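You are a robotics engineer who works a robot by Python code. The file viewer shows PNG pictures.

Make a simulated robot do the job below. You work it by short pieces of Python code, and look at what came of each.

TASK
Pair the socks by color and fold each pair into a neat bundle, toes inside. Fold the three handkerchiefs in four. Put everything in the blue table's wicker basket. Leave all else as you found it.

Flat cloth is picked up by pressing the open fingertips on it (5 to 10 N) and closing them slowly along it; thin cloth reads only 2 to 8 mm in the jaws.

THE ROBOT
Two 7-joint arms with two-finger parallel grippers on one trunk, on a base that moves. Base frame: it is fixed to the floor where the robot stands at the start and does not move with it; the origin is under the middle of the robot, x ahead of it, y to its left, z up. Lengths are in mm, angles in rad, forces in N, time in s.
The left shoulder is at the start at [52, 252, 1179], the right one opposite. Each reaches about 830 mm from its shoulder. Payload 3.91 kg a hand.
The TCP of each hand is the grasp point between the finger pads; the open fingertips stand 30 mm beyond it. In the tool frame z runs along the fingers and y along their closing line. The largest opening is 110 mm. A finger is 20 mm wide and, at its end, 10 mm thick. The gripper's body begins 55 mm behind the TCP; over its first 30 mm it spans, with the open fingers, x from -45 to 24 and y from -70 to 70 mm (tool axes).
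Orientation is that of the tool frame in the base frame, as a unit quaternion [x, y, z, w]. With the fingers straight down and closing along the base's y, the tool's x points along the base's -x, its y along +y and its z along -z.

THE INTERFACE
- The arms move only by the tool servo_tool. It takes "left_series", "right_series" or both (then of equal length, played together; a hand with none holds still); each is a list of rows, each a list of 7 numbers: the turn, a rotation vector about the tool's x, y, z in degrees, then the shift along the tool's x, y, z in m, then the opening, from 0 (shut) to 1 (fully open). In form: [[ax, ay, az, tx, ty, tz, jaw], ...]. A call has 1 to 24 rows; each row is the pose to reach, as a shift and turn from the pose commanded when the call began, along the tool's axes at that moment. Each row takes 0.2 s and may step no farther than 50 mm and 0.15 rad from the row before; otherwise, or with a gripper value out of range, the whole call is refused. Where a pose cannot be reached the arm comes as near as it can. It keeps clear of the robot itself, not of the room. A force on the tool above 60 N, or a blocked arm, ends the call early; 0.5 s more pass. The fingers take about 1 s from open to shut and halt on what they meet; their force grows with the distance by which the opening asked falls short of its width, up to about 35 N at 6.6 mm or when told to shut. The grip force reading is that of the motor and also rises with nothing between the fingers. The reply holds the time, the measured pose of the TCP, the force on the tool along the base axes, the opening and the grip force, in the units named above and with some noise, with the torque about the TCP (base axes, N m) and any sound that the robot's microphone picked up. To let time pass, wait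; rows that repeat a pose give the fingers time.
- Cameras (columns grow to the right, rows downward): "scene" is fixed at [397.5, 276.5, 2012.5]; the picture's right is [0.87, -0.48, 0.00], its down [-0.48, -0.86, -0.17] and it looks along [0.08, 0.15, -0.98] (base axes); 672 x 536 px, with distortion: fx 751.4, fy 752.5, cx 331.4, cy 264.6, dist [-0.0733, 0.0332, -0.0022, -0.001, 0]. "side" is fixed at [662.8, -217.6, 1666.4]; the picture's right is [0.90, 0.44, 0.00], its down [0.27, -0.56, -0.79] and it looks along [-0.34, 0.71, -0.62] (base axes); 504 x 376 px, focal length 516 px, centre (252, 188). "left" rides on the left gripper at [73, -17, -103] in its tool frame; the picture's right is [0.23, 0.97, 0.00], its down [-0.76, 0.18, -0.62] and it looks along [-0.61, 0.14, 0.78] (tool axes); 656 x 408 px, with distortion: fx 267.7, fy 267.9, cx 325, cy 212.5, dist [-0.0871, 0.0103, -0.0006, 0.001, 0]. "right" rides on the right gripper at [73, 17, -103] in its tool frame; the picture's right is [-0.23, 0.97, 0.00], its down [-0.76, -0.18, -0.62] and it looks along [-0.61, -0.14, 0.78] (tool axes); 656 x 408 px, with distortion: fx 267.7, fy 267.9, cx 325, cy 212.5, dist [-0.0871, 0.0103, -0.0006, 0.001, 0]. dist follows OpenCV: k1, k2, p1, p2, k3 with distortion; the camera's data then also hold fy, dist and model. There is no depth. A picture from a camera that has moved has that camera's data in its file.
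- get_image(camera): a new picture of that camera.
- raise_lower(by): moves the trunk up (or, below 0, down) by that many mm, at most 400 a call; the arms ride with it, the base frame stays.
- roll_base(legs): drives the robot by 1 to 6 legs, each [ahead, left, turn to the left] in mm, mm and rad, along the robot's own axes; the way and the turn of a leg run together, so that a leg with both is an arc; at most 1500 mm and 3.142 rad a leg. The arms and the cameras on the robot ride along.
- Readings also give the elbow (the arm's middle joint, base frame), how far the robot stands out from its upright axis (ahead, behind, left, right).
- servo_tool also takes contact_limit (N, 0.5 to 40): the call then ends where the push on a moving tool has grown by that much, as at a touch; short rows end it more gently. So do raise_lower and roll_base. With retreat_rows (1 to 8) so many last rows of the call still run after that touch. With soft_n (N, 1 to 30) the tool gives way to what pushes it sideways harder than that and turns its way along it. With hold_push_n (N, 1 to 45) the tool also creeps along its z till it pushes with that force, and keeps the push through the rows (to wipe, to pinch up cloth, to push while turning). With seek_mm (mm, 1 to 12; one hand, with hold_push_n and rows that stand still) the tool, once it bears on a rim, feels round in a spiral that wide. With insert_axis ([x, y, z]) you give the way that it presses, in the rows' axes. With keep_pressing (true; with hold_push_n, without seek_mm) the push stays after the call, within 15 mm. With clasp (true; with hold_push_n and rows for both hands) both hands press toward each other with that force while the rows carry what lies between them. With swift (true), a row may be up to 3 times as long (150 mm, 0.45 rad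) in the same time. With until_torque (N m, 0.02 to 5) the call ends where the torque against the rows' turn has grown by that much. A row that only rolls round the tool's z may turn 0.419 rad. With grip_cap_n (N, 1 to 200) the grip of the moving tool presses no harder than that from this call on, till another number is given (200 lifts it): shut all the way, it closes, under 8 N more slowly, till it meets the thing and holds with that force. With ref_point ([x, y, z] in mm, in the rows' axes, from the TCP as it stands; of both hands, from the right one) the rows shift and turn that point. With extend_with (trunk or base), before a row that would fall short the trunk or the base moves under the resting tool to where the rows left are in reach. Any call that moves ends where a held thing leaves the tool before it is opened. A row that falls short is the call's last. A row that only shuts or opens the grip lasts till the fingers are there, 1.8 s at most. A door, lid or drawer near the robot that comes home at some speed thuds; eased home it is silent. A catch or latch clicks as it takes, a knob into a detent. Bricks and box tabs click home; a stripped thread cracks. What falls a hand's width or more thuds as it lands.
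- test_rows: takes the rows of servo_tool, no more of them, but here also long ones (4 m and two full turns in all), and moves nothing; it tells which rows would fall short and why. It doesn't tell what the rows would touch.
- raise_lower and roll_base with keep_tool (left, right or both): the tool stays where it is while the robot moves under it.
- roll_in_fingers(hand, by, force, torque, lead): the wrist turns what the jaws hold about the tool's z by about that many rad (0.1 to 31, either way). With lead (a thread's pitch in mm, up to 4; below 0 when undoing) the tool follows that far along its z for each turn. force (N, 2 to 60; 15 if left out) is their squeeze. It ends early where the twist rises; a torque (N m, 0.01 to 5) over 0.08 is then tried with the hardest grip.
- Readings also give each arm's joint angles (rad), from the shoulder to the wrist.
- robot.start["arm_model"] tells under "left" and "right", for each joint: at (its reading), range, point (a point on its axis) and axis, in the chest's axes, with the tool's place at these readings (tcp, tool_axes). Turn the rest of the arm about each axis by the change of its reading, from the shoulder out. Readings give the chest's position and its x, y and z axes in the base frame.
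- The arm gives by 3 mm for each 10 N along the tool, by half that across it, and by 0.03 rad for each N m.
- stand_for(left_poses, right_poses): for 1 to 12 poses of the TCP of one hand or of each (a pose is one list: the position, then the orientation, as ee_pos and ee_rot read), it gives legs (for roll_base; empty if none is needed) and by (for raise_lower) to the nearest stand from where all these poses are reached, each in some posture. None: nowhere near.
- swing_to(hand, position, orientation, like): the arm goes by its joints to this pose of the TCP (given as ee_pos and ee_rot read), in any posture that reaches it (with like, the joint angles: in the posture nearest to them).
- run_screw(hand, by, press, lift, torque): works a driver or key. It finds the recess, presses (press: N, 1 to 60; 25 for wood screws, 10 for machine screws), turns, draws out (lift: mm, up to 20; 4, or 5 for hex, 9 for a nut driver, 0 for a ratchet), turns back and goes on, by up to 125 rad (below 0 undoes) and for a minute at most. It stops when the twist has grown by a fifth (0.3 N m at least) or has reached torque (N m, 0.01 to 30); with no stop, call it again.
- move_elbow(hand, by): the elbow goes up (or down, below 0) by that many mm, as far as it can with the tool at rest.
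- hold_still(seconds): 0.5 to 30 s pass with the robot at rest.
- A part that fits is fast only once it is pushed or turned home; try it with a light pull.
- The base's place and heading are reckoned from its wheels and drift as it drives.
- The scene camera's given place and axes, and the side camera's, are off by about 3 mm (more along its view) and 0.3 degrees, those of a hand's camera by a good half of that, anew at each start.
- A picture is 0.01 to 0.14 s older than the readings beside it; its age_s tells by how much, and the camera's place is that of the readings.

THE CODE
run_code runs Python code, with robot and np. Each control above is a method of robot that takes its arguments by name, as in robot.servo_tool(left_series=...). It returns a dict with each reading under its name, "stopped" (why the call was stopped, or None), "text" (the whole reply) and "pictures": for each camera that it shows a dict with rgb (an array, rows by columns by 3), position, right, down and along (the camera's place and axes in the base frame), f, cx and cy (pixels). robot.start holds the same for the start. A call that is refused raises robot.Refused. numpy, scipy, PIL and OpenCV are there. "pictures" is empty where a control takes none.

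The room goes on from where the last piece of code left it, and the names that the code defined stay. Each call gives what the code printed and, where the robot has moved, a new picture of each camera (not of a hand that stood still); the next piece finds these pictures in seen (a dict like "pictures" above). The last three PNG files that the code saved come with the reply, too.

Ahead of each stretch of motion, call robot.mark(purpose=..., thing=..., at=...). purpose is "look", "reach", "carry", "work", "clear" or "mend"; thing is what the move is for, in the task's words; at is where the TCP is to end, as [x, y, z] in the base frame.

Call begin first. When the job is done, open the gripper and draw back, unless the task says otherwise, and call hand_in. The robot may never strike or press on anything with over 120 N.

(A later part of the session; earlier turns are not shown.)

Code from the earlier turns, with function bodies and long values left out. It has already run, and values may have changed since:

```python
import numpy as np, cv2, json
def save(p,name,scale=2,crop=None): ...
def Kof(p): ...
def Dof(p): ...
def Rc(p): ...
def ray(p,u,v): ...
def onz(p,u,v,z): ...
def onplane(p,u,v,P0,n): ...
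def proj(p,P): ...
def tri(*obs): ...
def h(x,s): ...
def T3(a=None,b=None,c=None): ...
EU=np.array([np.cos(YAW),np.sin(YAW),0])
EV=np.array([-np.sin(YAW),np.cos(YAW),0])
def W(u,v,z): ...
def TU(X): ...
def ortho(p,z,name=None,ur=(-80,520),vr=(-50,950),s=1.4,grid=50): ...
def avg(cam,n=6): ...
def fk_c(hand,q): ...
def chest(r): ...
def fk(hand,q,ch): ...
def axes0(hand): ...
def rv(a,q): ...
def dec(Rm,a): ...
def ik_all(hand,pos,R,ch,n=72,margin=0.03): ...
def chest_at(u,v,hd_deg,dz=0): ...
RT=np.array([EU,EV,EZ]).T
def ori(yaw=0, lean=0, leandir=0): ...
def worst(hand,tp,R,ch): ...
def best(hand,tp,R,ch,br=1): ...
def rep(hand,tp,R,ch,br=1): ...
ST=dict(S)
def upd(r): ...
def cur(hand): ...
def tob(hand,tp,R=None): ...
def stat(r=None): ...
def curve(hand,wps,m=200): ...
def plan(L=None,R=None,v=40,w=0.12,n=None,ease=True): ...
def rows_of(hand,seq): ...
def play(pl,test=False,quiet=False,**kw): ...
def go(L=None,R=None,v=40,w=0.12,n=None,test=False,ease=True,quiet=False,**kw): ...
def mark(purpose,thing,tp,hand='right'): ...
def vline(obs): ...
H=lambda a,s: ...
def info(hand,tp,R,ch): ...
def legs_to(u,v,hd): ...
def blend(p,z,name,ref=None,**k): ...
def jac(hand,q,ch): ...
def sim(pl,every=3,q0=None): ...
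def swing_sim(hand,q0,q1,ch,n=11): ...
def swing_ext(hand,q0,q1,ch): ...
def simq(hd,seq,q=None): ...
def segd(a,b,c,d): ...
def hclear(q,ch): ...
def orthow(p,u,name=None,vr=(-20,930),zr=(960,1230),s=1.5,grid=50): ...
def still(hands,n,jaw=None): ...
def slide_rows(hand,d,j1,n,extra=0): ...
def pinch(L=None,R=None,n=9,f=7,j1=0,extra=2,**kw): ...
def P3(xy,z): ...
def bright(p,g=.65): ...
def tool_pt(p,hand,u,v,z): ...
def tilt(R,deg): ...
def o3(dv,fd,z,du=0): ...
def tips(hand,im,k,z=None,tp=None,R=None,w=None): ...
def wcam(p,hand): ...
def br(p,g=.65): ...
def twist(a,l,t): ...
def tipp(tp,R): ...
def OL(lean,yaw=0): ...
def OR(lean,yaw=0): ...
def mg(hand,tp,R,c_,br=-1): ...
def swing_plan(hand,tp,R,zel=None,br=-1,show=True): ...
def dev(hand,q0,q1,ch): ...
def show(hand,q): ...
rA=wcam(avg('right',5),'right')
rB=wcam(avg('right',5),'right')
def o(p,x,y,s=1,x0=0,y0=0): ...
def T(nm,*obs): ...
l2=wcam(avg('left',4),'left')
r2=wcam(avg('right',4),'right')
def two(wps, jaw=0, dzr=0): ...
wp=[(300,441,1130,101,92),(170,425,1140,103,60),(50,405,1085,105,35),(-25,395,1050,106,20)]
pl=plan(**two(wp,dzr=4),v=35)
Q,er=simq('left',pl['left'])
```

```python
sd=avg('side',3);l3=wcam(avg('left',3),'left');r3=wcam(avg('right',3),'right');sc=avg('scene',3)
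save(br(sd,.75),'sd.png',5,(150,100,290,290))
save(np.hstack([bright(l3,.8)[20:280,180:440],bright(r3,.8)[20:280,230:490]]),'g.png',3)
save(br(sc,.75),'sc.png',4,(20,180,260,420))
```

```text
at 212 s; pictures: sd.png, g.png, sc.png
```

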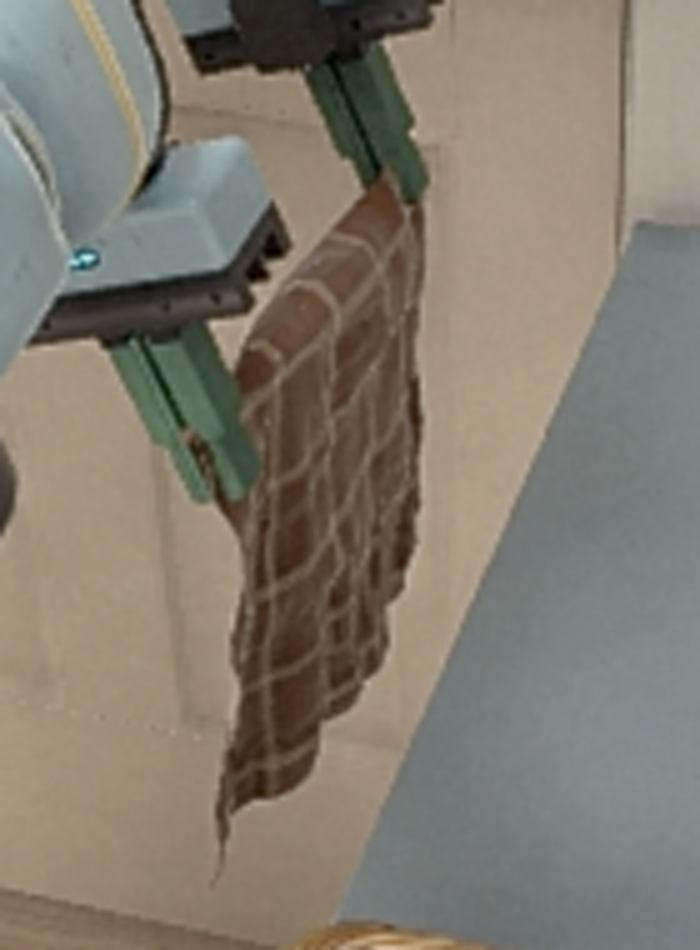

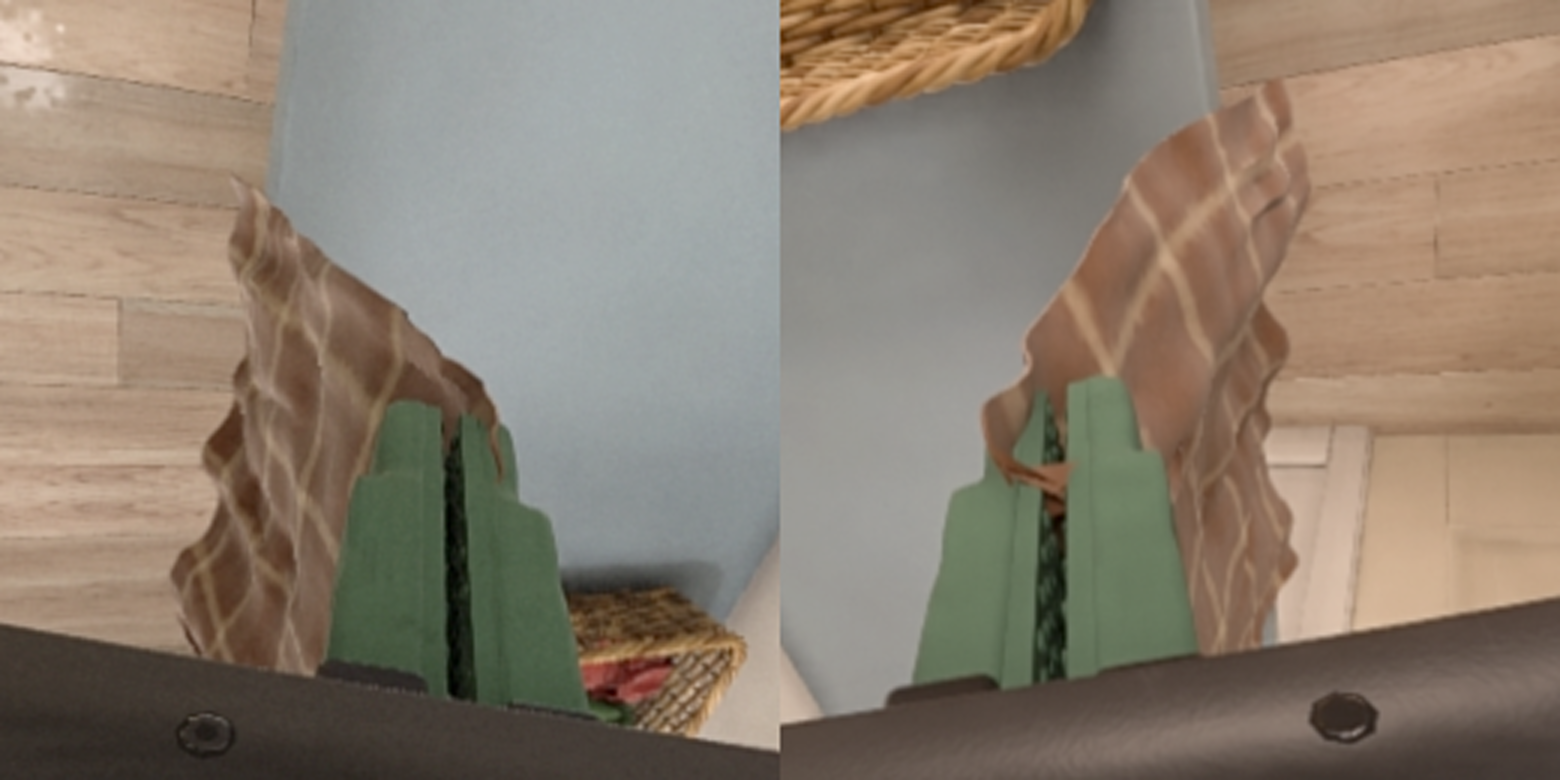

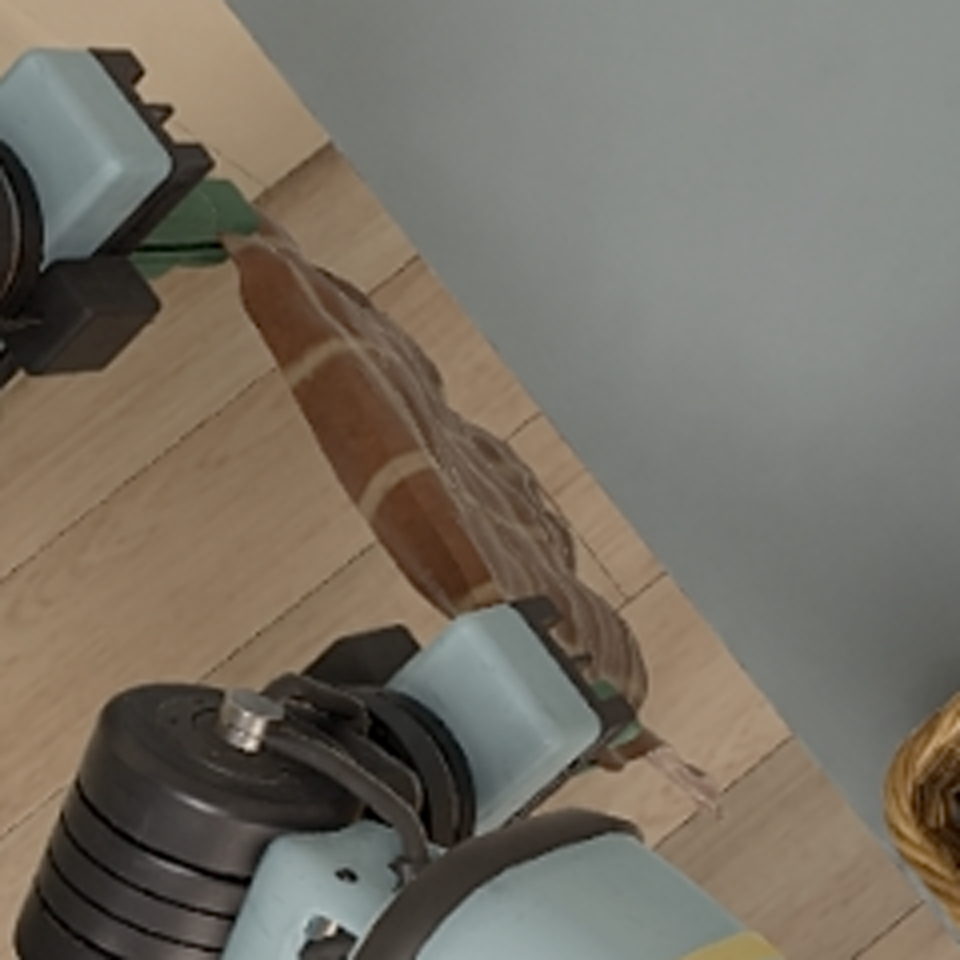

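```python
T('bottom right corner',o(sd,213,885,5,150,100),o(r3,1282-780,80,3,230,20),o(sc,718,812,4,20,180))
T('bottom right corner',o(sd,213,885,5,150,100),o(sc,718,812,4,20,180))
for u in(-35,-25,-15): print('left corner on plane',TU(onplane(*o(l3,231,175,3,180,20),W(u,0,0),EU)).round())
for hd in('left','right'):
    p,R=cur(hd);print(hd,TU(W(*p)+R@[0,0,30]).round())
```

```text
bottom right corner [-36.2 267.4 845.1] [1.0, 1.8, 2.3]
bottom right corner [-35.3 267.5 846.3] [1.5, 1.5]
left corner on plane [-35. 500. 868.]
left corner on plane [-25. 486. 809.]
left corner on plane [-15. 471. 750.]
left [ -25.  501. 1048.]
right [ -26.  289. 1053.]
at 212 s; pictures: none, as the robot has not moved
```

```python
T('2nd cross',o(rA,913,378,4,290),o(rB,412,545,4,160))
wp=[(-24,395,990,107,20),(-10,395,950,107,21),(50,395,925,107,26),(190,395,890,107,40)]
pl=plan(**two(wp,dzr=4),v=28)
Q,er=simq('left',pl['left']);print([round(hclear(q,chest(ST))) for q in Q])
play(pl,test=True)
mark('work','brown handkerchief',pl['right'][-1][0],'right')
r=play(pl)
sc=avg('scene',3);ortho(br(sc,.8),803,'o.png',ur=(-40,300),vr=(200,600),s=2.6)
```

```text
2nd cross [ 360.9  350.  1128.3] [0.3, 0.3]
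[178, 169, 158, 146, 141, 137, 134, 130, 126, 124, 124, 124]
12 rows: every row is in reach
t 214.9 stopped None
  left [172.1 501.7 913.5] F [0.0, -1.4, -0.4] w 1.9 g 6.1 el [-109.  765. 1095.] q [ 1.67  0.56 -1.57  1.8   0.64 -1.21 -0.3 ]
  right [171.5 289.  916.5] F [-1.3, 1.3, -0.3] w 2.4 g 12.3 el [  16.   15. 1196.] q [ 2.05  0.39 -2.05  1.82  0.8  -1.21  0.27]
  # left joints allow a turn about the tool's z of: [3.491, -4.538]
  # right joints allow a turn about the tool's z of: [4.189, -3.665]
at 215 s; pictures: scene, right, left, side, o.png
```

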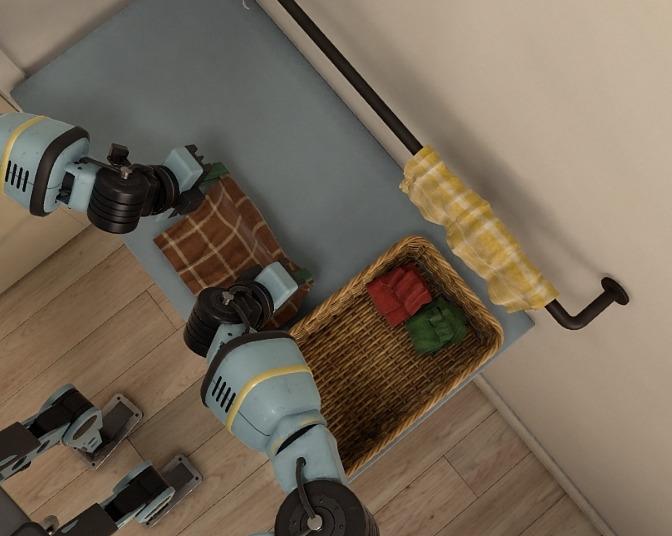

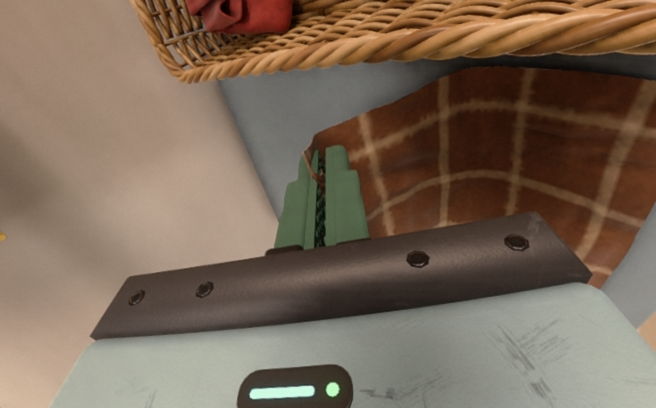

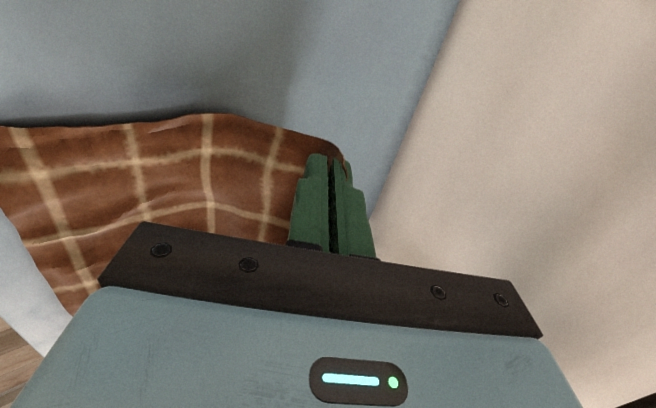

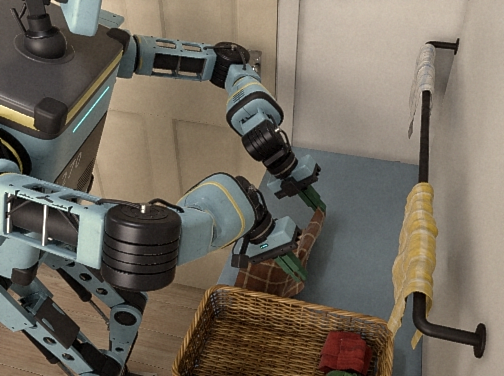

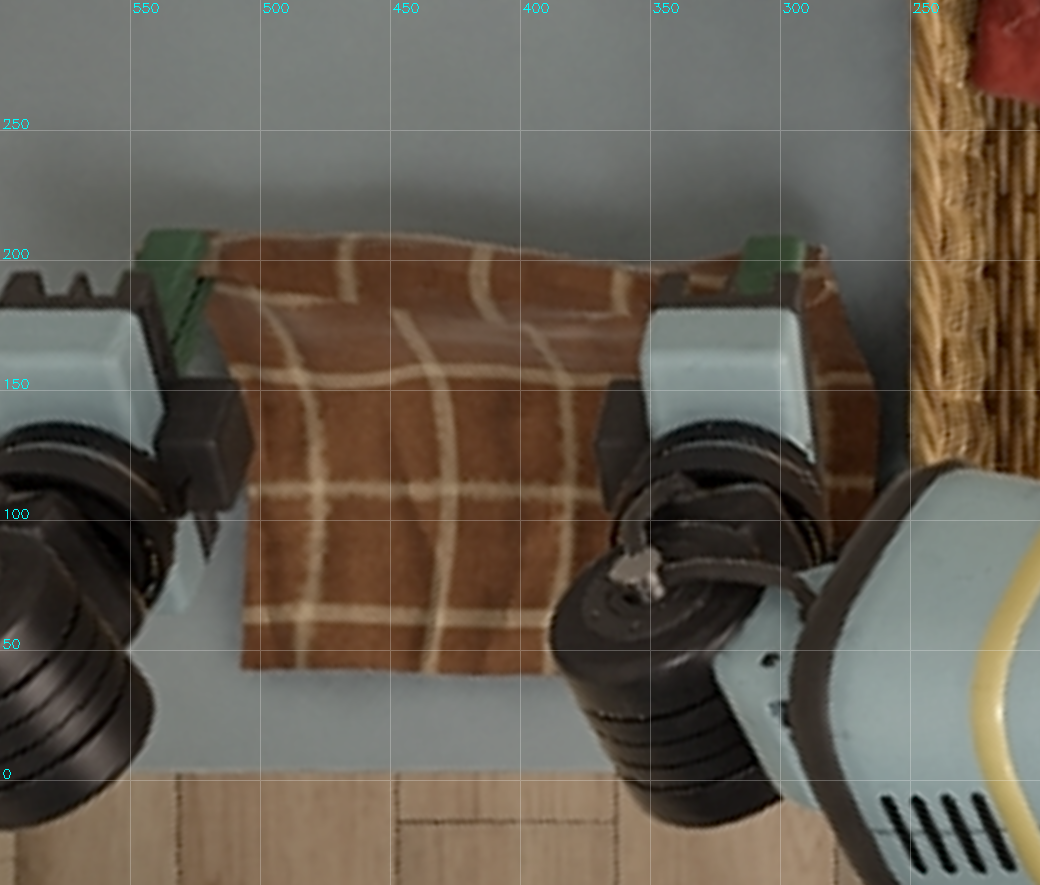

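```python
l4=wcam(avg('left',3),'left');r4=wcam(avg('right',3),'right')
a=ortho(br(l4,.7),803,None,ur=(0,260),vr=(380,560),s=3.5,grid=20);b=ortho(br(r4,.7),803,None,ur=(0,260),vr=(220,400),s=3.5,grid=20)
save(np.hstack([a,b]),'o.png',1)
for hd in('left','right'):
    p,R=cur(hd);print(hd,[proj(sc,W(*p)+R@[x,y,30]).round(1) for x in(-10,10) for y in ((11,) if hd=='left' else (-11,))])
im=bright(sc,.8).copy();im=cv2.resize(im[130:330,160:360],None,fx=5,fy=5,interpolation=cv2.INTER_CUBIC)
for hd in('left','right'):
    p,R=cur(hd)
    for x in(-10,10):
        for y in(-11,11):
            q=proj(sc,W(*p)+R@[x,y,30])[0];cv2.circle(im,(int((q[0]-160+.5)*5),int((q[1]-130+.5)*5)),3,(255,255,0),-1)
save(im,'sc.png',1)
```

```text
left [array([[225.2, 171.6]]), array([[217.4, 161.9]])]
right [array([[302.9, 266.9]]), array([[311.4, 277. ]])]
at 215 s; pictures: o.png, sc.png
```

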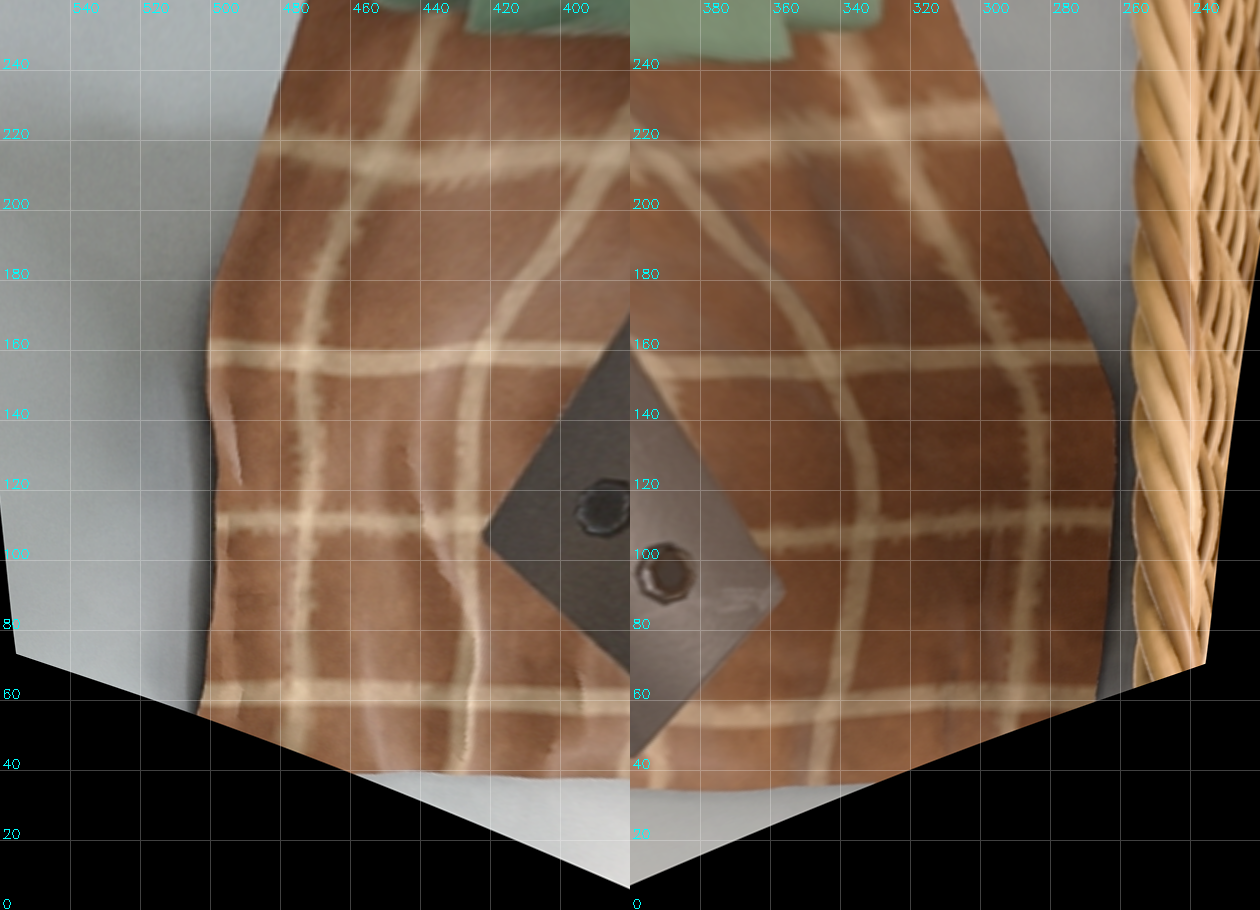

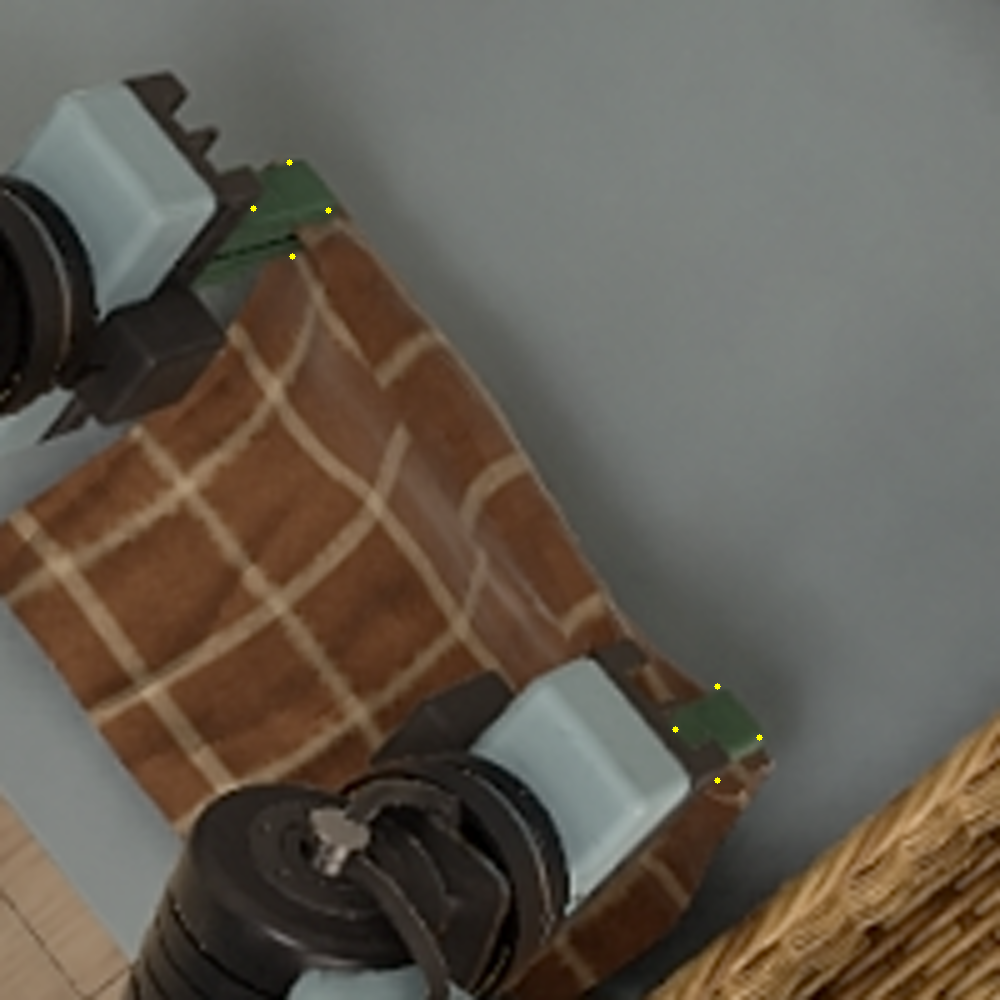

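```python
for nm,p,px,vs in(('R s4 edge',r4,(361,114),(268,272)),('R s3 edge',r4,(445,77),(264,268)),('L s4 edge',l4,(279,127),(508,513)),('L s3 edge',l4,(208,114),(503,508))):
    print(nm,[TU(onplane(p,*px,W(0,v,0),EV)).round() for v in vs])
for hd in('left','right'):
    p,R=cur(hd);print(hd,TU(W(*p)+R@[0,0,30]).round())
T('L s4 cross',(l4,273,164),o(sc,316,296,5,160,130))
T('L s3 cross',(l4,206,153),o(sc,275,392,5,160,130))
T('R s4 edge',(r4,361,114),o(sc,745,797,5,160,130))
save(np.hstack([bright(l4,.7)[90:230,230:370],bright(r4,.7)[90:230,280:420]]),'g.png',5.5)
```

```text
R s4 edge [array([181., 268., 867.]), array([188., 272., 857.])]
R s3 edge [array([154., 264., 815.]), array([159., 268., 801.])]
L s4 edge [array([188., 508., 848.]), array([181., 513., 858.])]
L s3 edge [array([157., 503., 810.]), array([153., 508., 822.])]
left [191. 502. 891.]
right [191. 289. 893.]
L s4 cross [182.6 485.8 854.1] [0.2, 0.2]
L s3 cross [153.7 479.7 817.8] [1.2, 1.2]
R s4 edge [187.9 272.8 856.8] [0.7, 0.7]
at 215 s; pictures: g.png
```

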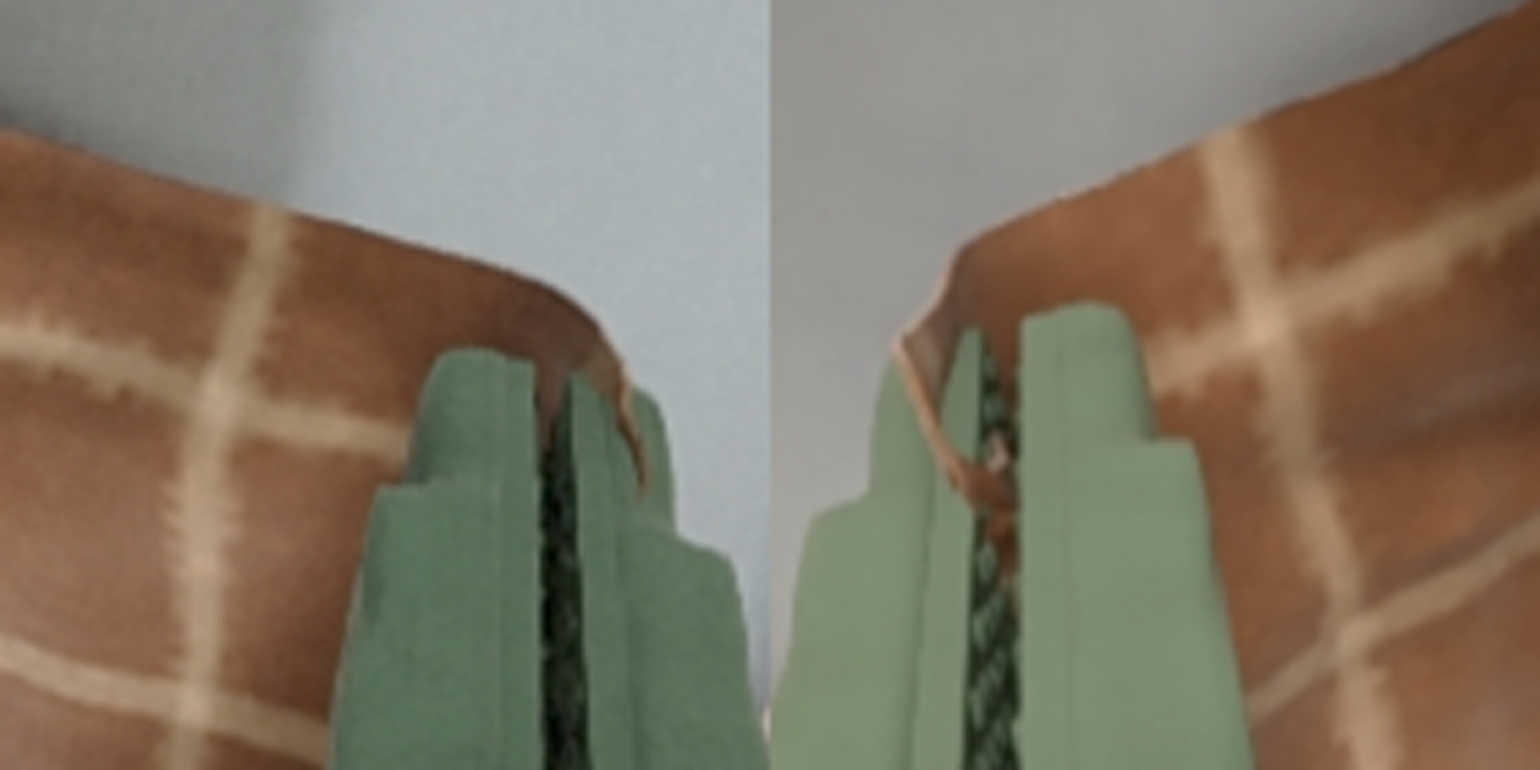

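```python
for le in (42,35,30):
    wp=[(150,390,893,106.5,40),(102,386,862,106.5,(40+le)/2),(66,385,816,106.5,le)]
    pl=plan(**two(wp,dzr=2),v=20)
    Q,er=simq('left',pl['left']);print(le,[round(hclear(q,chest(ST))) for q in Q],TU(fk('left',Q[-1],chest(ST))[2][3]).round())
    o_=[x for x in ik_all('left',*tob('left',pl['left'][-1][0],pl['left'][-1][1]),chest(ST),48,0.1) if x[0][5]<0 and x[0][1]<1.5]
    print([(int(TU(e)[2]),round(hclear(q,chest(ST)))) for q,e,m in o_])
```

```text
42 [112, 106, 100, 92, 84, 77, 72, 70, 69] [-161.  786. 1027.]
[(855, 315), (848, 315), (846, 315), (847, 312), (851, 292), (860, 268), (872, 241), (887, 211), (905, 180), (927, 147), (950, 116), (976, 91), (1003, 74), (1031, 70), (1059, 81), (1088, 103), (1117, 131), (1145, 161), (1171, 193), (1195, 225)]
35 [112, 106, 101, 95, 88, 83, 78, 75, 74] [-150.  784. 1040.]
[(857, 314), (851, 314), (849, 314), (850, 306), (856, 284), (865, 259), (878, 231), (894, 202), (913, 171), (936, 139), (960, 110), (987, 88), (1015, 74), (1044, 75), (1073, 90), (1103, 114), (1132, 143), (1161, 174), (1188, 207), (1213, 238)]
30 [112, 106, 102, 97, 91, 87, 83, 80, 79] [-143.  781. 1048.]
[(860, 314), (854, 315), (852, 315), (854, 301), (860, 279), (870, 254), (883, 226), (900, 196), (920, 166), (942, 136), (967, 109), (994, 88), (1023, 77), (1052, 80), (1082, 97), (1112, 122), (1142, 151), (1170, 183), (1197, 215), (1222, 245)]
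at 215 s; pictures: none, as the robot has not moved
```

```python
mark('work','brown handkerchief',tipp((66,279,818),OR(42)),'right')
r=upd(robot.move_elbow(hand='left',by=70));stat(r)
wp=[(150,390,893,106.5,40),(102,386,862,106.5,41),(66,385,816,106.5,42)]
pl=plan(**two(wp,dzr=2),v=20)
Q,er=simq('left',pl['left']);hc=[round(hclear(q,chest(ST))) for q in Q];print(hc)
if min(hc)>90:
    r=play(pl)
    sc=avg('scene',3);ortho(br(sc,.8),805,'o.png',ur=(-40,300),vr=(200,600),s=2.6)
```

```text
t 216.0 stopped None
  left [171.6 501.8 913.6] F [0.2, -1.6, -0.2] w 1.9 g 6.6 el [ -91.  755. 1168.] q [ 1.95  0.52 -1.93  1.8   0.72 -1.04 -0.06]
  right [171.2 288.8 917. ] F [-0.9, 1.7, -0.1] w 2.4 g 11.6 el [  16.   14. 1197.] q [ 2.05  0.39 -2.05  1.82  0.8  -1.21  0.27]
[168, 158, 148, 134, 120, 107, 95, 86, 81]
at 216 s; pictures: scene, side
```

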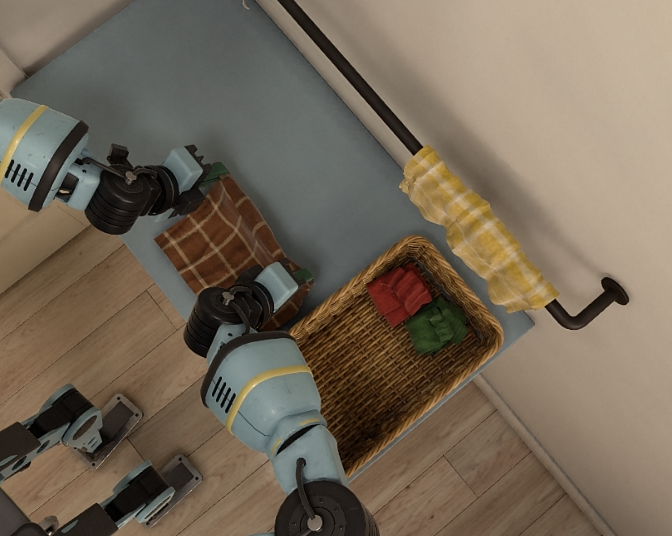

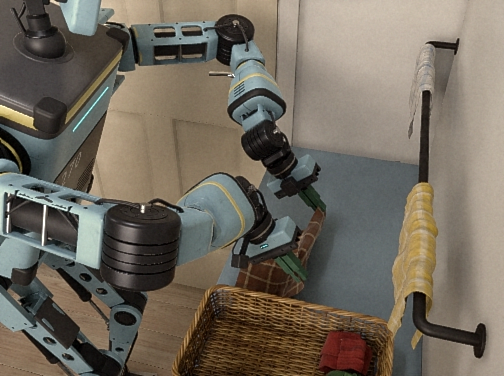

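```python
def two2(wps,jaw=0,dzr=0):
    # wps: (u_tip, vc, z_tip, half spread, leanL, leanR)
    L=[(tipp((u,vc+s,z),OL(a)),OL(a),jaw) for u,vc,z,s,a,b in wps];R=[(tipp((u,vc-s,z+dzr),OR(b)),OR(b),jaw) for u,vc,z,s,a,b in wps]
    return dict(L=L,R=R)
for le in (38,35,32,29):
    wp=[(150,390,893,106.5,38,40),(102,386,862,106.5,(le+38)/2,41),(66,385,815,106.5,le,42)]
    pl=plan(**two2(wp,dzr=3),v=20)
    Q,er=simq('left',pl['left']);hc=[round(hclear(q,chest(ST))) for q in Q];print(le,hc)
    if min(hc)>=90: break
if min(hc)>=90:
    r=play(pl);print(hclear(np.array(ST['left_joint angles']),chest(ST)))
    sc=avg('scene',3);ortho(br(sc,.8),805,'o.png',ur=(-40,300),vr=(200,600),s=2.6)
```

```text
38 [169, 161, 151, 138, 125, 113, 101, 92, 86]
35 [169, 161, 152, 140, 127, 116, 105, 96, 90]
t 218.5 stopped None
  left [ 49.1 492.2 839.8] F [0.5, -1.8, -0.2] w 1.9 g 6.1 el [-106.  770. 1120.] q [ 1.8   0.57 -2.02  2.09  0.52 -1.23  0.17]
  right [ 45.7 279.2 839.7] F [-1.1, 1.7, 0.2] w 2.4 g 11.8 el [  16.   31. 1135.] q [ 1.87  0.34 -2.18  2.11  0.48 -1.49  0.65]
  # left joints allow a turn about the tool's z of: [3.665, -4.363]
  # right joints allow a turn about the tool's z of: [4.014, -4.014]
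130.45014441107165
at 218 s; pictures: scene, right, left, side, o.png
```

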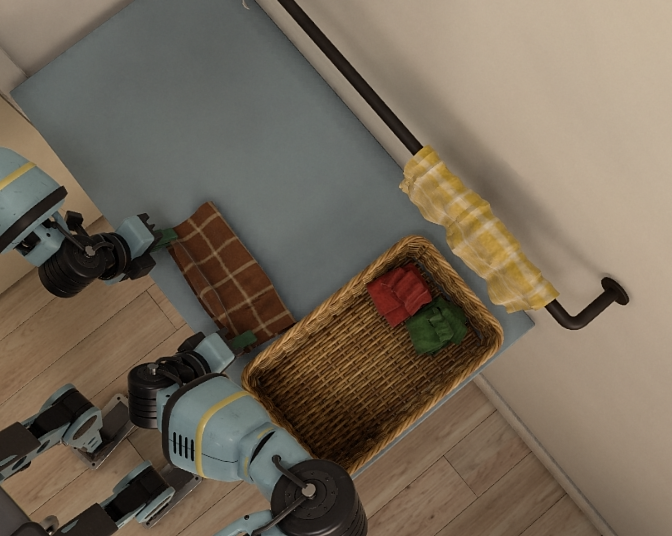

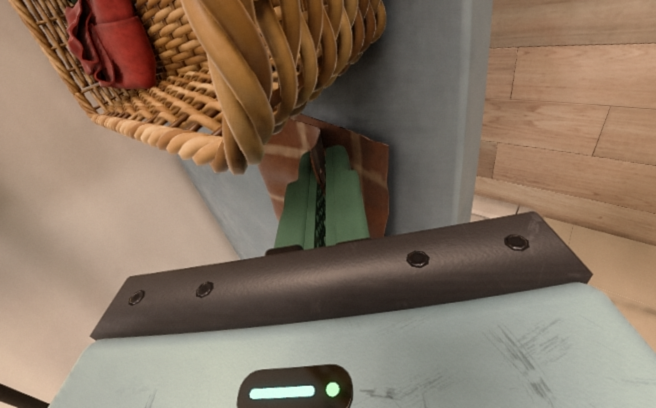

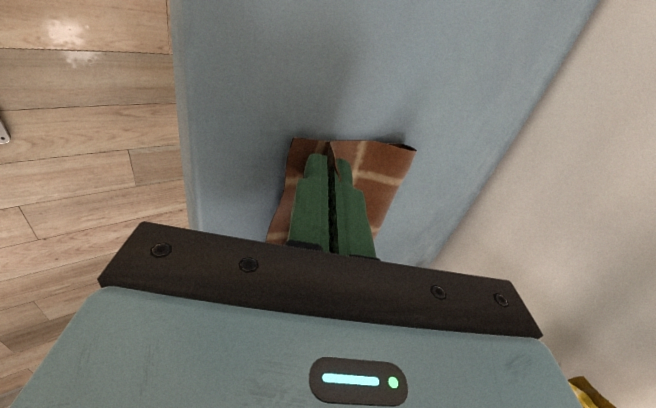

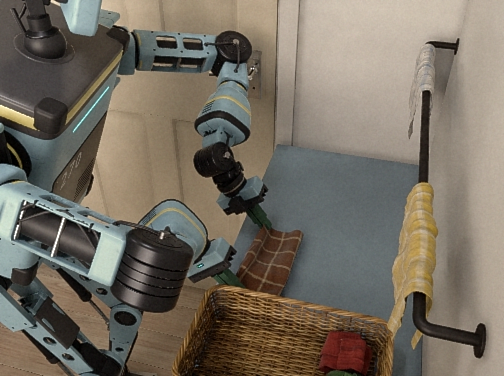

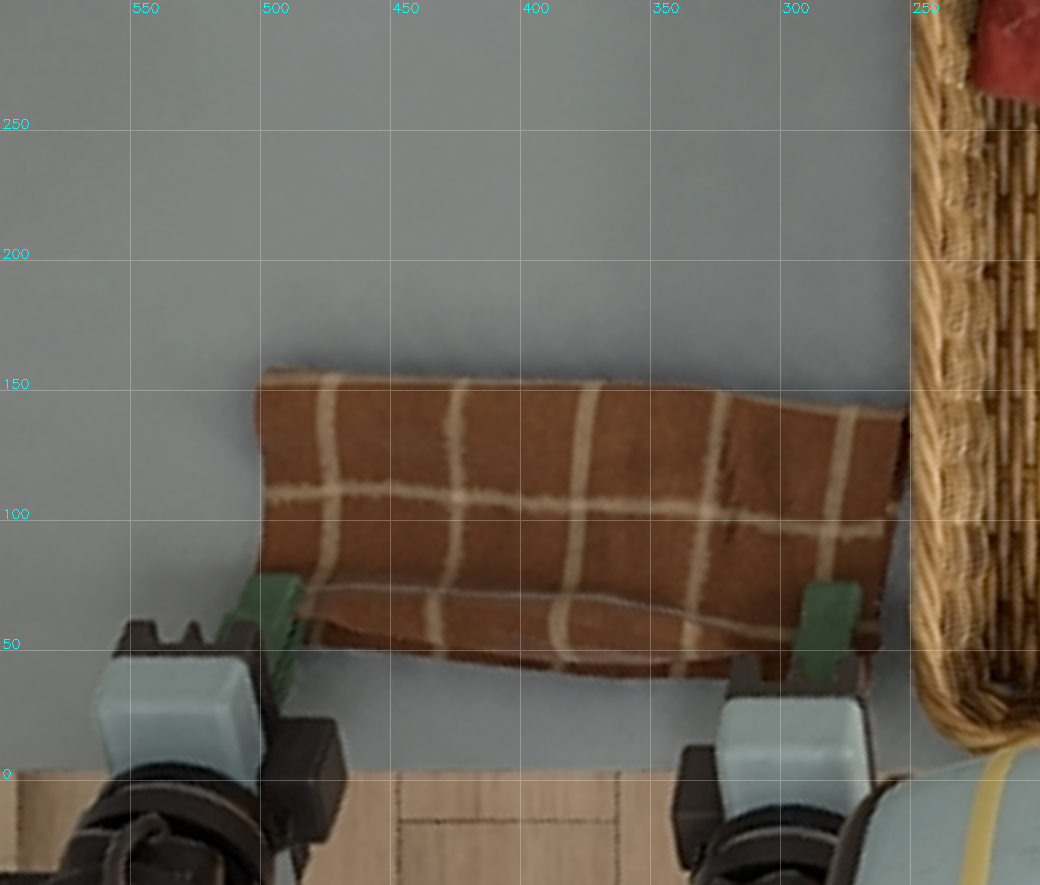

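```python
def release(g=30,back=22,up=30):
    out={}
    for hd,k in(('left','L'),('right','R')):
        p,R=cur(hd);zt=RT.T@R[:,2];c=-zt[2];s=np.hypot(zt[0],zt[1]);d=np.array([zt[0],zt[1],0])/s
        p1=p-d*(g/2*c+3)+[0,0,g/2*s+1];p2=p1-d*back+[0,0,3];p3=p2-d*8+[0,0,up]
        out[k]=[(p1,R,g),(p2,R,g+2),(p3,R,g+4)]
    return out
rl=release();pl=plan(**rl,v=9,n=10)
play(pl,test=True)
mark('clear','brown handkerchief',pl['right'][-1][0],'right')
r=play(pl)
sc=avg('scene',3);ortho(br(sc,.8),806,'o.png',ur=(-40,260),vr=(200,600),s=2.8)
```

```text
10 rows: every row is in reach
t 220.9 stopped None
  left [  4.  491.8 882.7] F [0.1, -0.2, -0.9] w 33.6 g 0.1 el [-112.  783. 1138.] q [ 1.86  0.62 -2.    2.31  0.55 -1.38  0.22]
  right [  2.2 278.7 883.9] F [-0.7, 0.2, 0.2] w 33.4 g 0.0 el [  19.   35. 1151.] q [ 1.92  0.33 -2.12  2.3   0.56 -1.65  0.71]
  # left joints allow a turn about the tool's z of: [3.84, -4.363]
  # right joints allow a turn about the tool's z of: [4.014, -4.189]
at 221 s; pictures: scene, right, left, side, o.png
```

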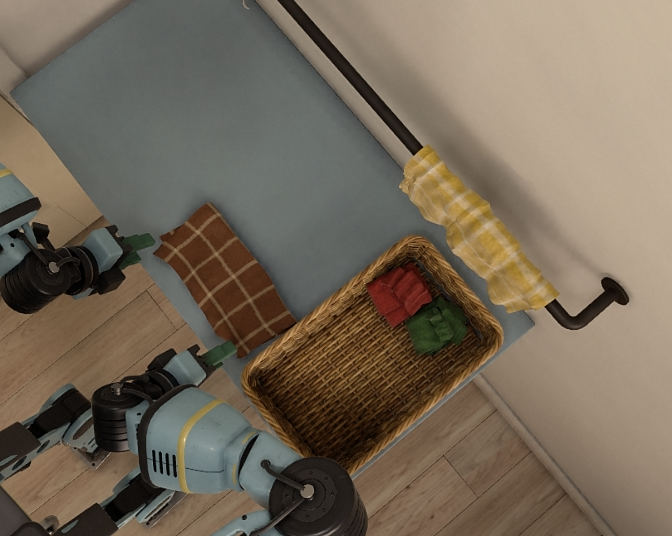

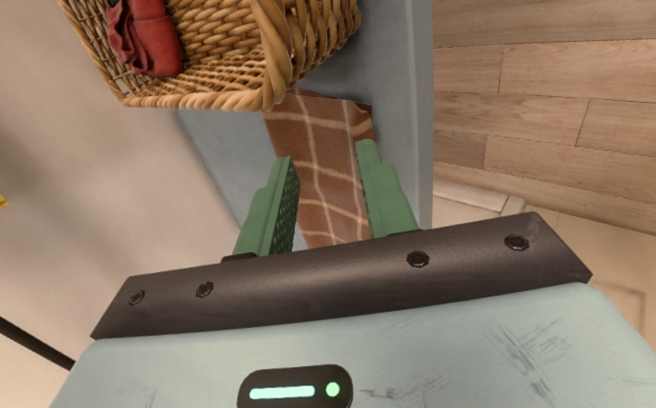

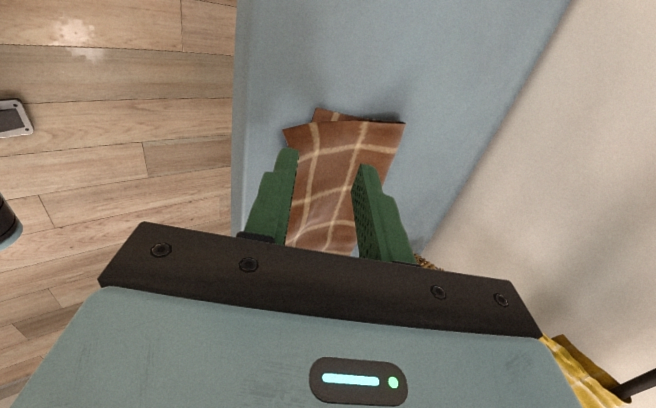

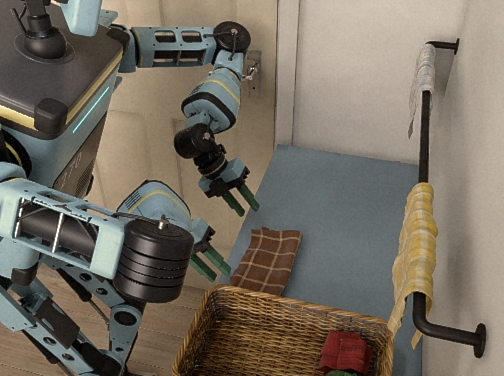

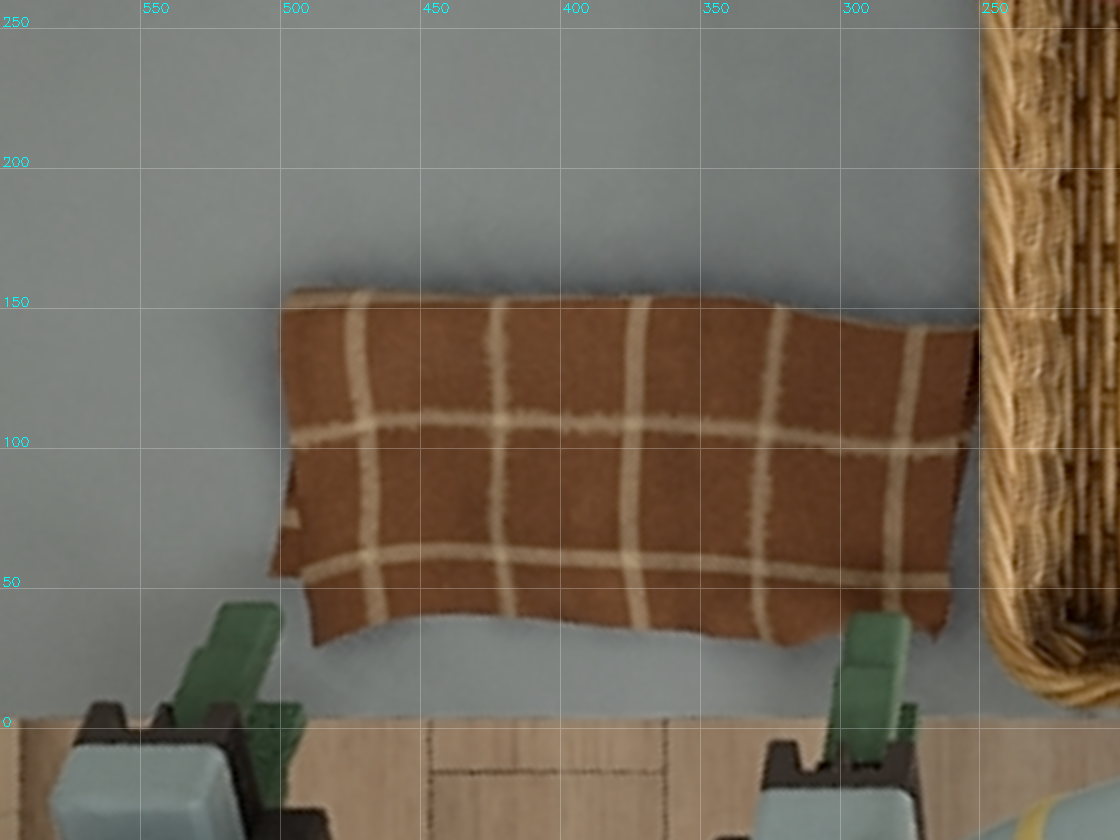

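```python
def NEAR(le=14,roll=0,yaw=0): return RT@rv([1,0,0],np.radians(roll))@RT.T@ori(yaw,le,yaw)
def FAR(le=10,roll=0,yaw=0): return RT@rv([1,0,0],np.radians(roll))@RT.T@ori(180+yaw,le,180+yaw)
print((RT.T@NEAR(14,20)).round(2))
for a,b in((18,12),(14,10),(12,8),(14,4),(10,6)):
    L=[(tipp((35,450,870),ori(-45,25,0)),ori(-45,25,0),36),(tipp((50,385,850),NEAR(a)),NEAR(a),36),(tipp((60,379,813),NEAR(a)),NEAR(a),36)]
    R=[(tipp((100,310,890),ori(135,15,0)),ori(135,15,0),36),(tipp((140,370,850),FAR(b)),FAR(b),36),(tipp((135,376,815),FAR(b)),FAR(b),36)]
    pl=plan(L=L,R=R,v=45,w=.14);print(a,b,end=' ');play(pl,test=True)
sim(pl,5)
```

```text
[[-0.97  0.    0.24]
 [ 0.08  0.94  0.33]
 [-0.23  0.34 -0.91]]
18 12 15 rows: every row is in reach
14 10 15 rows: every row is in reach
12 8 15 rows: every row is in reach
14 4 15 rows: every row is in reach
10 6 15 rows: every row is in reach
left 0 [  5. 489. 885.] err 0.0 el [-115.  783. 1129.] wr [-101.  487. 1042.] [ 1.82  0.63 -1.93  2.3   0.58 -1.4   0.24]
left 5 [ 19. 458. 897.] err 0.0 el [-107.  761. 1094.] wr [ -66.  456. 1067.] [ 1.68  0.55 -1.66  2.18  0.77 -1.51  0.65]
left 10 [ 34. 408. 891.] err 0.0 el [ -81.  705. 1081.] wr [ -17.  404. 1074.] [ 1.65  0.37 -1.56  1.95  0.99 -1.57  1.17]
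left 14 [ 55. 379. 843.] err 0.0 el [ -74.  670. 1062.] wr [  22.  379. 1030.] [ 1.6   0.26 -1.6   1.7   1.04 -1.46  1.36]
right 0 [ 11. 280. 890.] err 0.0 el [  17.   24. 1158.] wr [-106.  279. 1035.] [ 1.94  0.36 -2.09  2.28  0.61 -1.59  0.59]
right 5 [ 81. 303. 918.] err 0.0 el [  14.    5. 1187.] wr [  23.  301. 1097.] [ 2.02  0.43 -1.89  1.95  1.16 -1.29 -0.49]
right 10 [133. 348. 904.] err 0.0 el [  21.   61. 1151.] wr [ 132.  343. 1094.] [ 1.89  0.26 -1.73  1.42  1.51 -1.35 -1.55]
right 14 [138. 376. 845.] err 0.0 el [  11.  118. 1103.] wr [ 163.  378. 1034.] [ 1.74  0.09 -1.68  1.08  1.53 -1.4  -2.02]
at 221 s; pictures: scene, side
```

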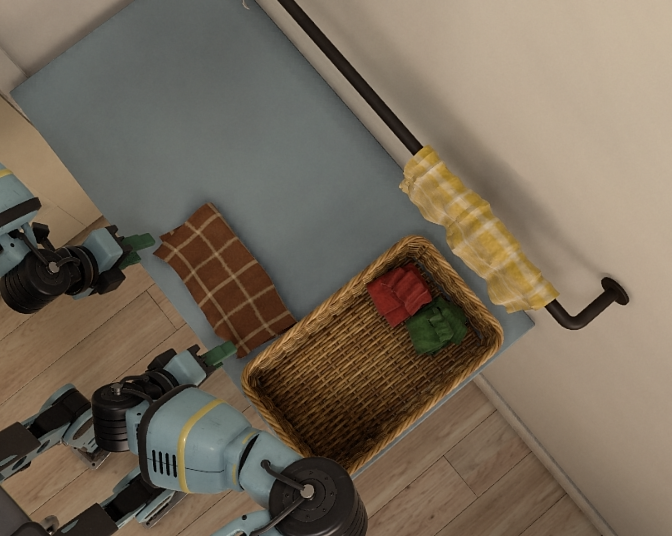

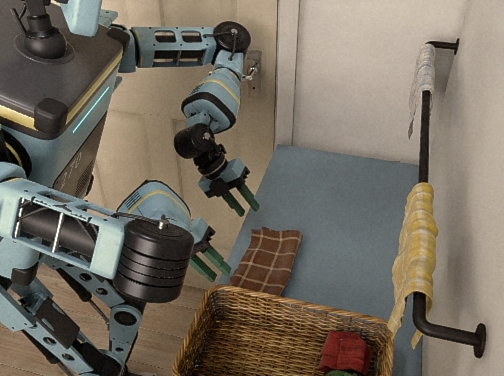

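```python
a,b=16,12
L=[(tipp((32,452,868),ori(-45,25,0)),ori(-45,25,0),38),(tipp((52,388,845),NEAR(a)),NEAR(a),40),(tipp((59,379,814),NEAR(a)),NEAR(a),40)]
R=[(tipp((100,305,885),ori(135,15,0)),ori(135,15,0),38),(tipp((140,368,848),FAR(b)),FAR(b),40),(tipp((136,376,817),FAR(b)),FAR(b),40)]
pl=plan(L=L,R=R,v=45,w=.14)
mark('reach','brown handkerchief',pl['right'][-1][0],'right')
r=play(pl)
l5=wcam(avg('left',3),'left');r5=wcam(avg('right',3),'right')
k=dict(ur=(0,200),vr=(240,520),s=3.5)
save(np.vstack([tips('left',ortho(br(l5,.7),806,None,grid=20,**k),k)[300:],tips('right',ortho(br(r5,.7),806,None,grid=20,**k),k)[:400]]),'o.png',1)
```

```text
t 224.4 stopped None
  left [ 50.5 378.  843.1] F [0.1, -0.1, -0.4] w 39.6 g 0.0 el [ -86.  676. 1043.] q [ 1.52  0.28 -1.56  1.78  0.87 -1.5   1.4 ]
  right [142.4 375.6 846.8] F [-0.7, 0.3, 0.1] w 39.4 g 0.0 el [  12.  144. 1132.] q [ 1.84  0.01 -1.91  0.92  1.87 -1.34 -2.16]
  # left joints allow a turn about the tool's z of: [4.887, -2.443]
  # right joints allow a turn about the tool's z of: [5.236, -0.873]
at 224 s; pictures: scene, right, left, side, o.png
```

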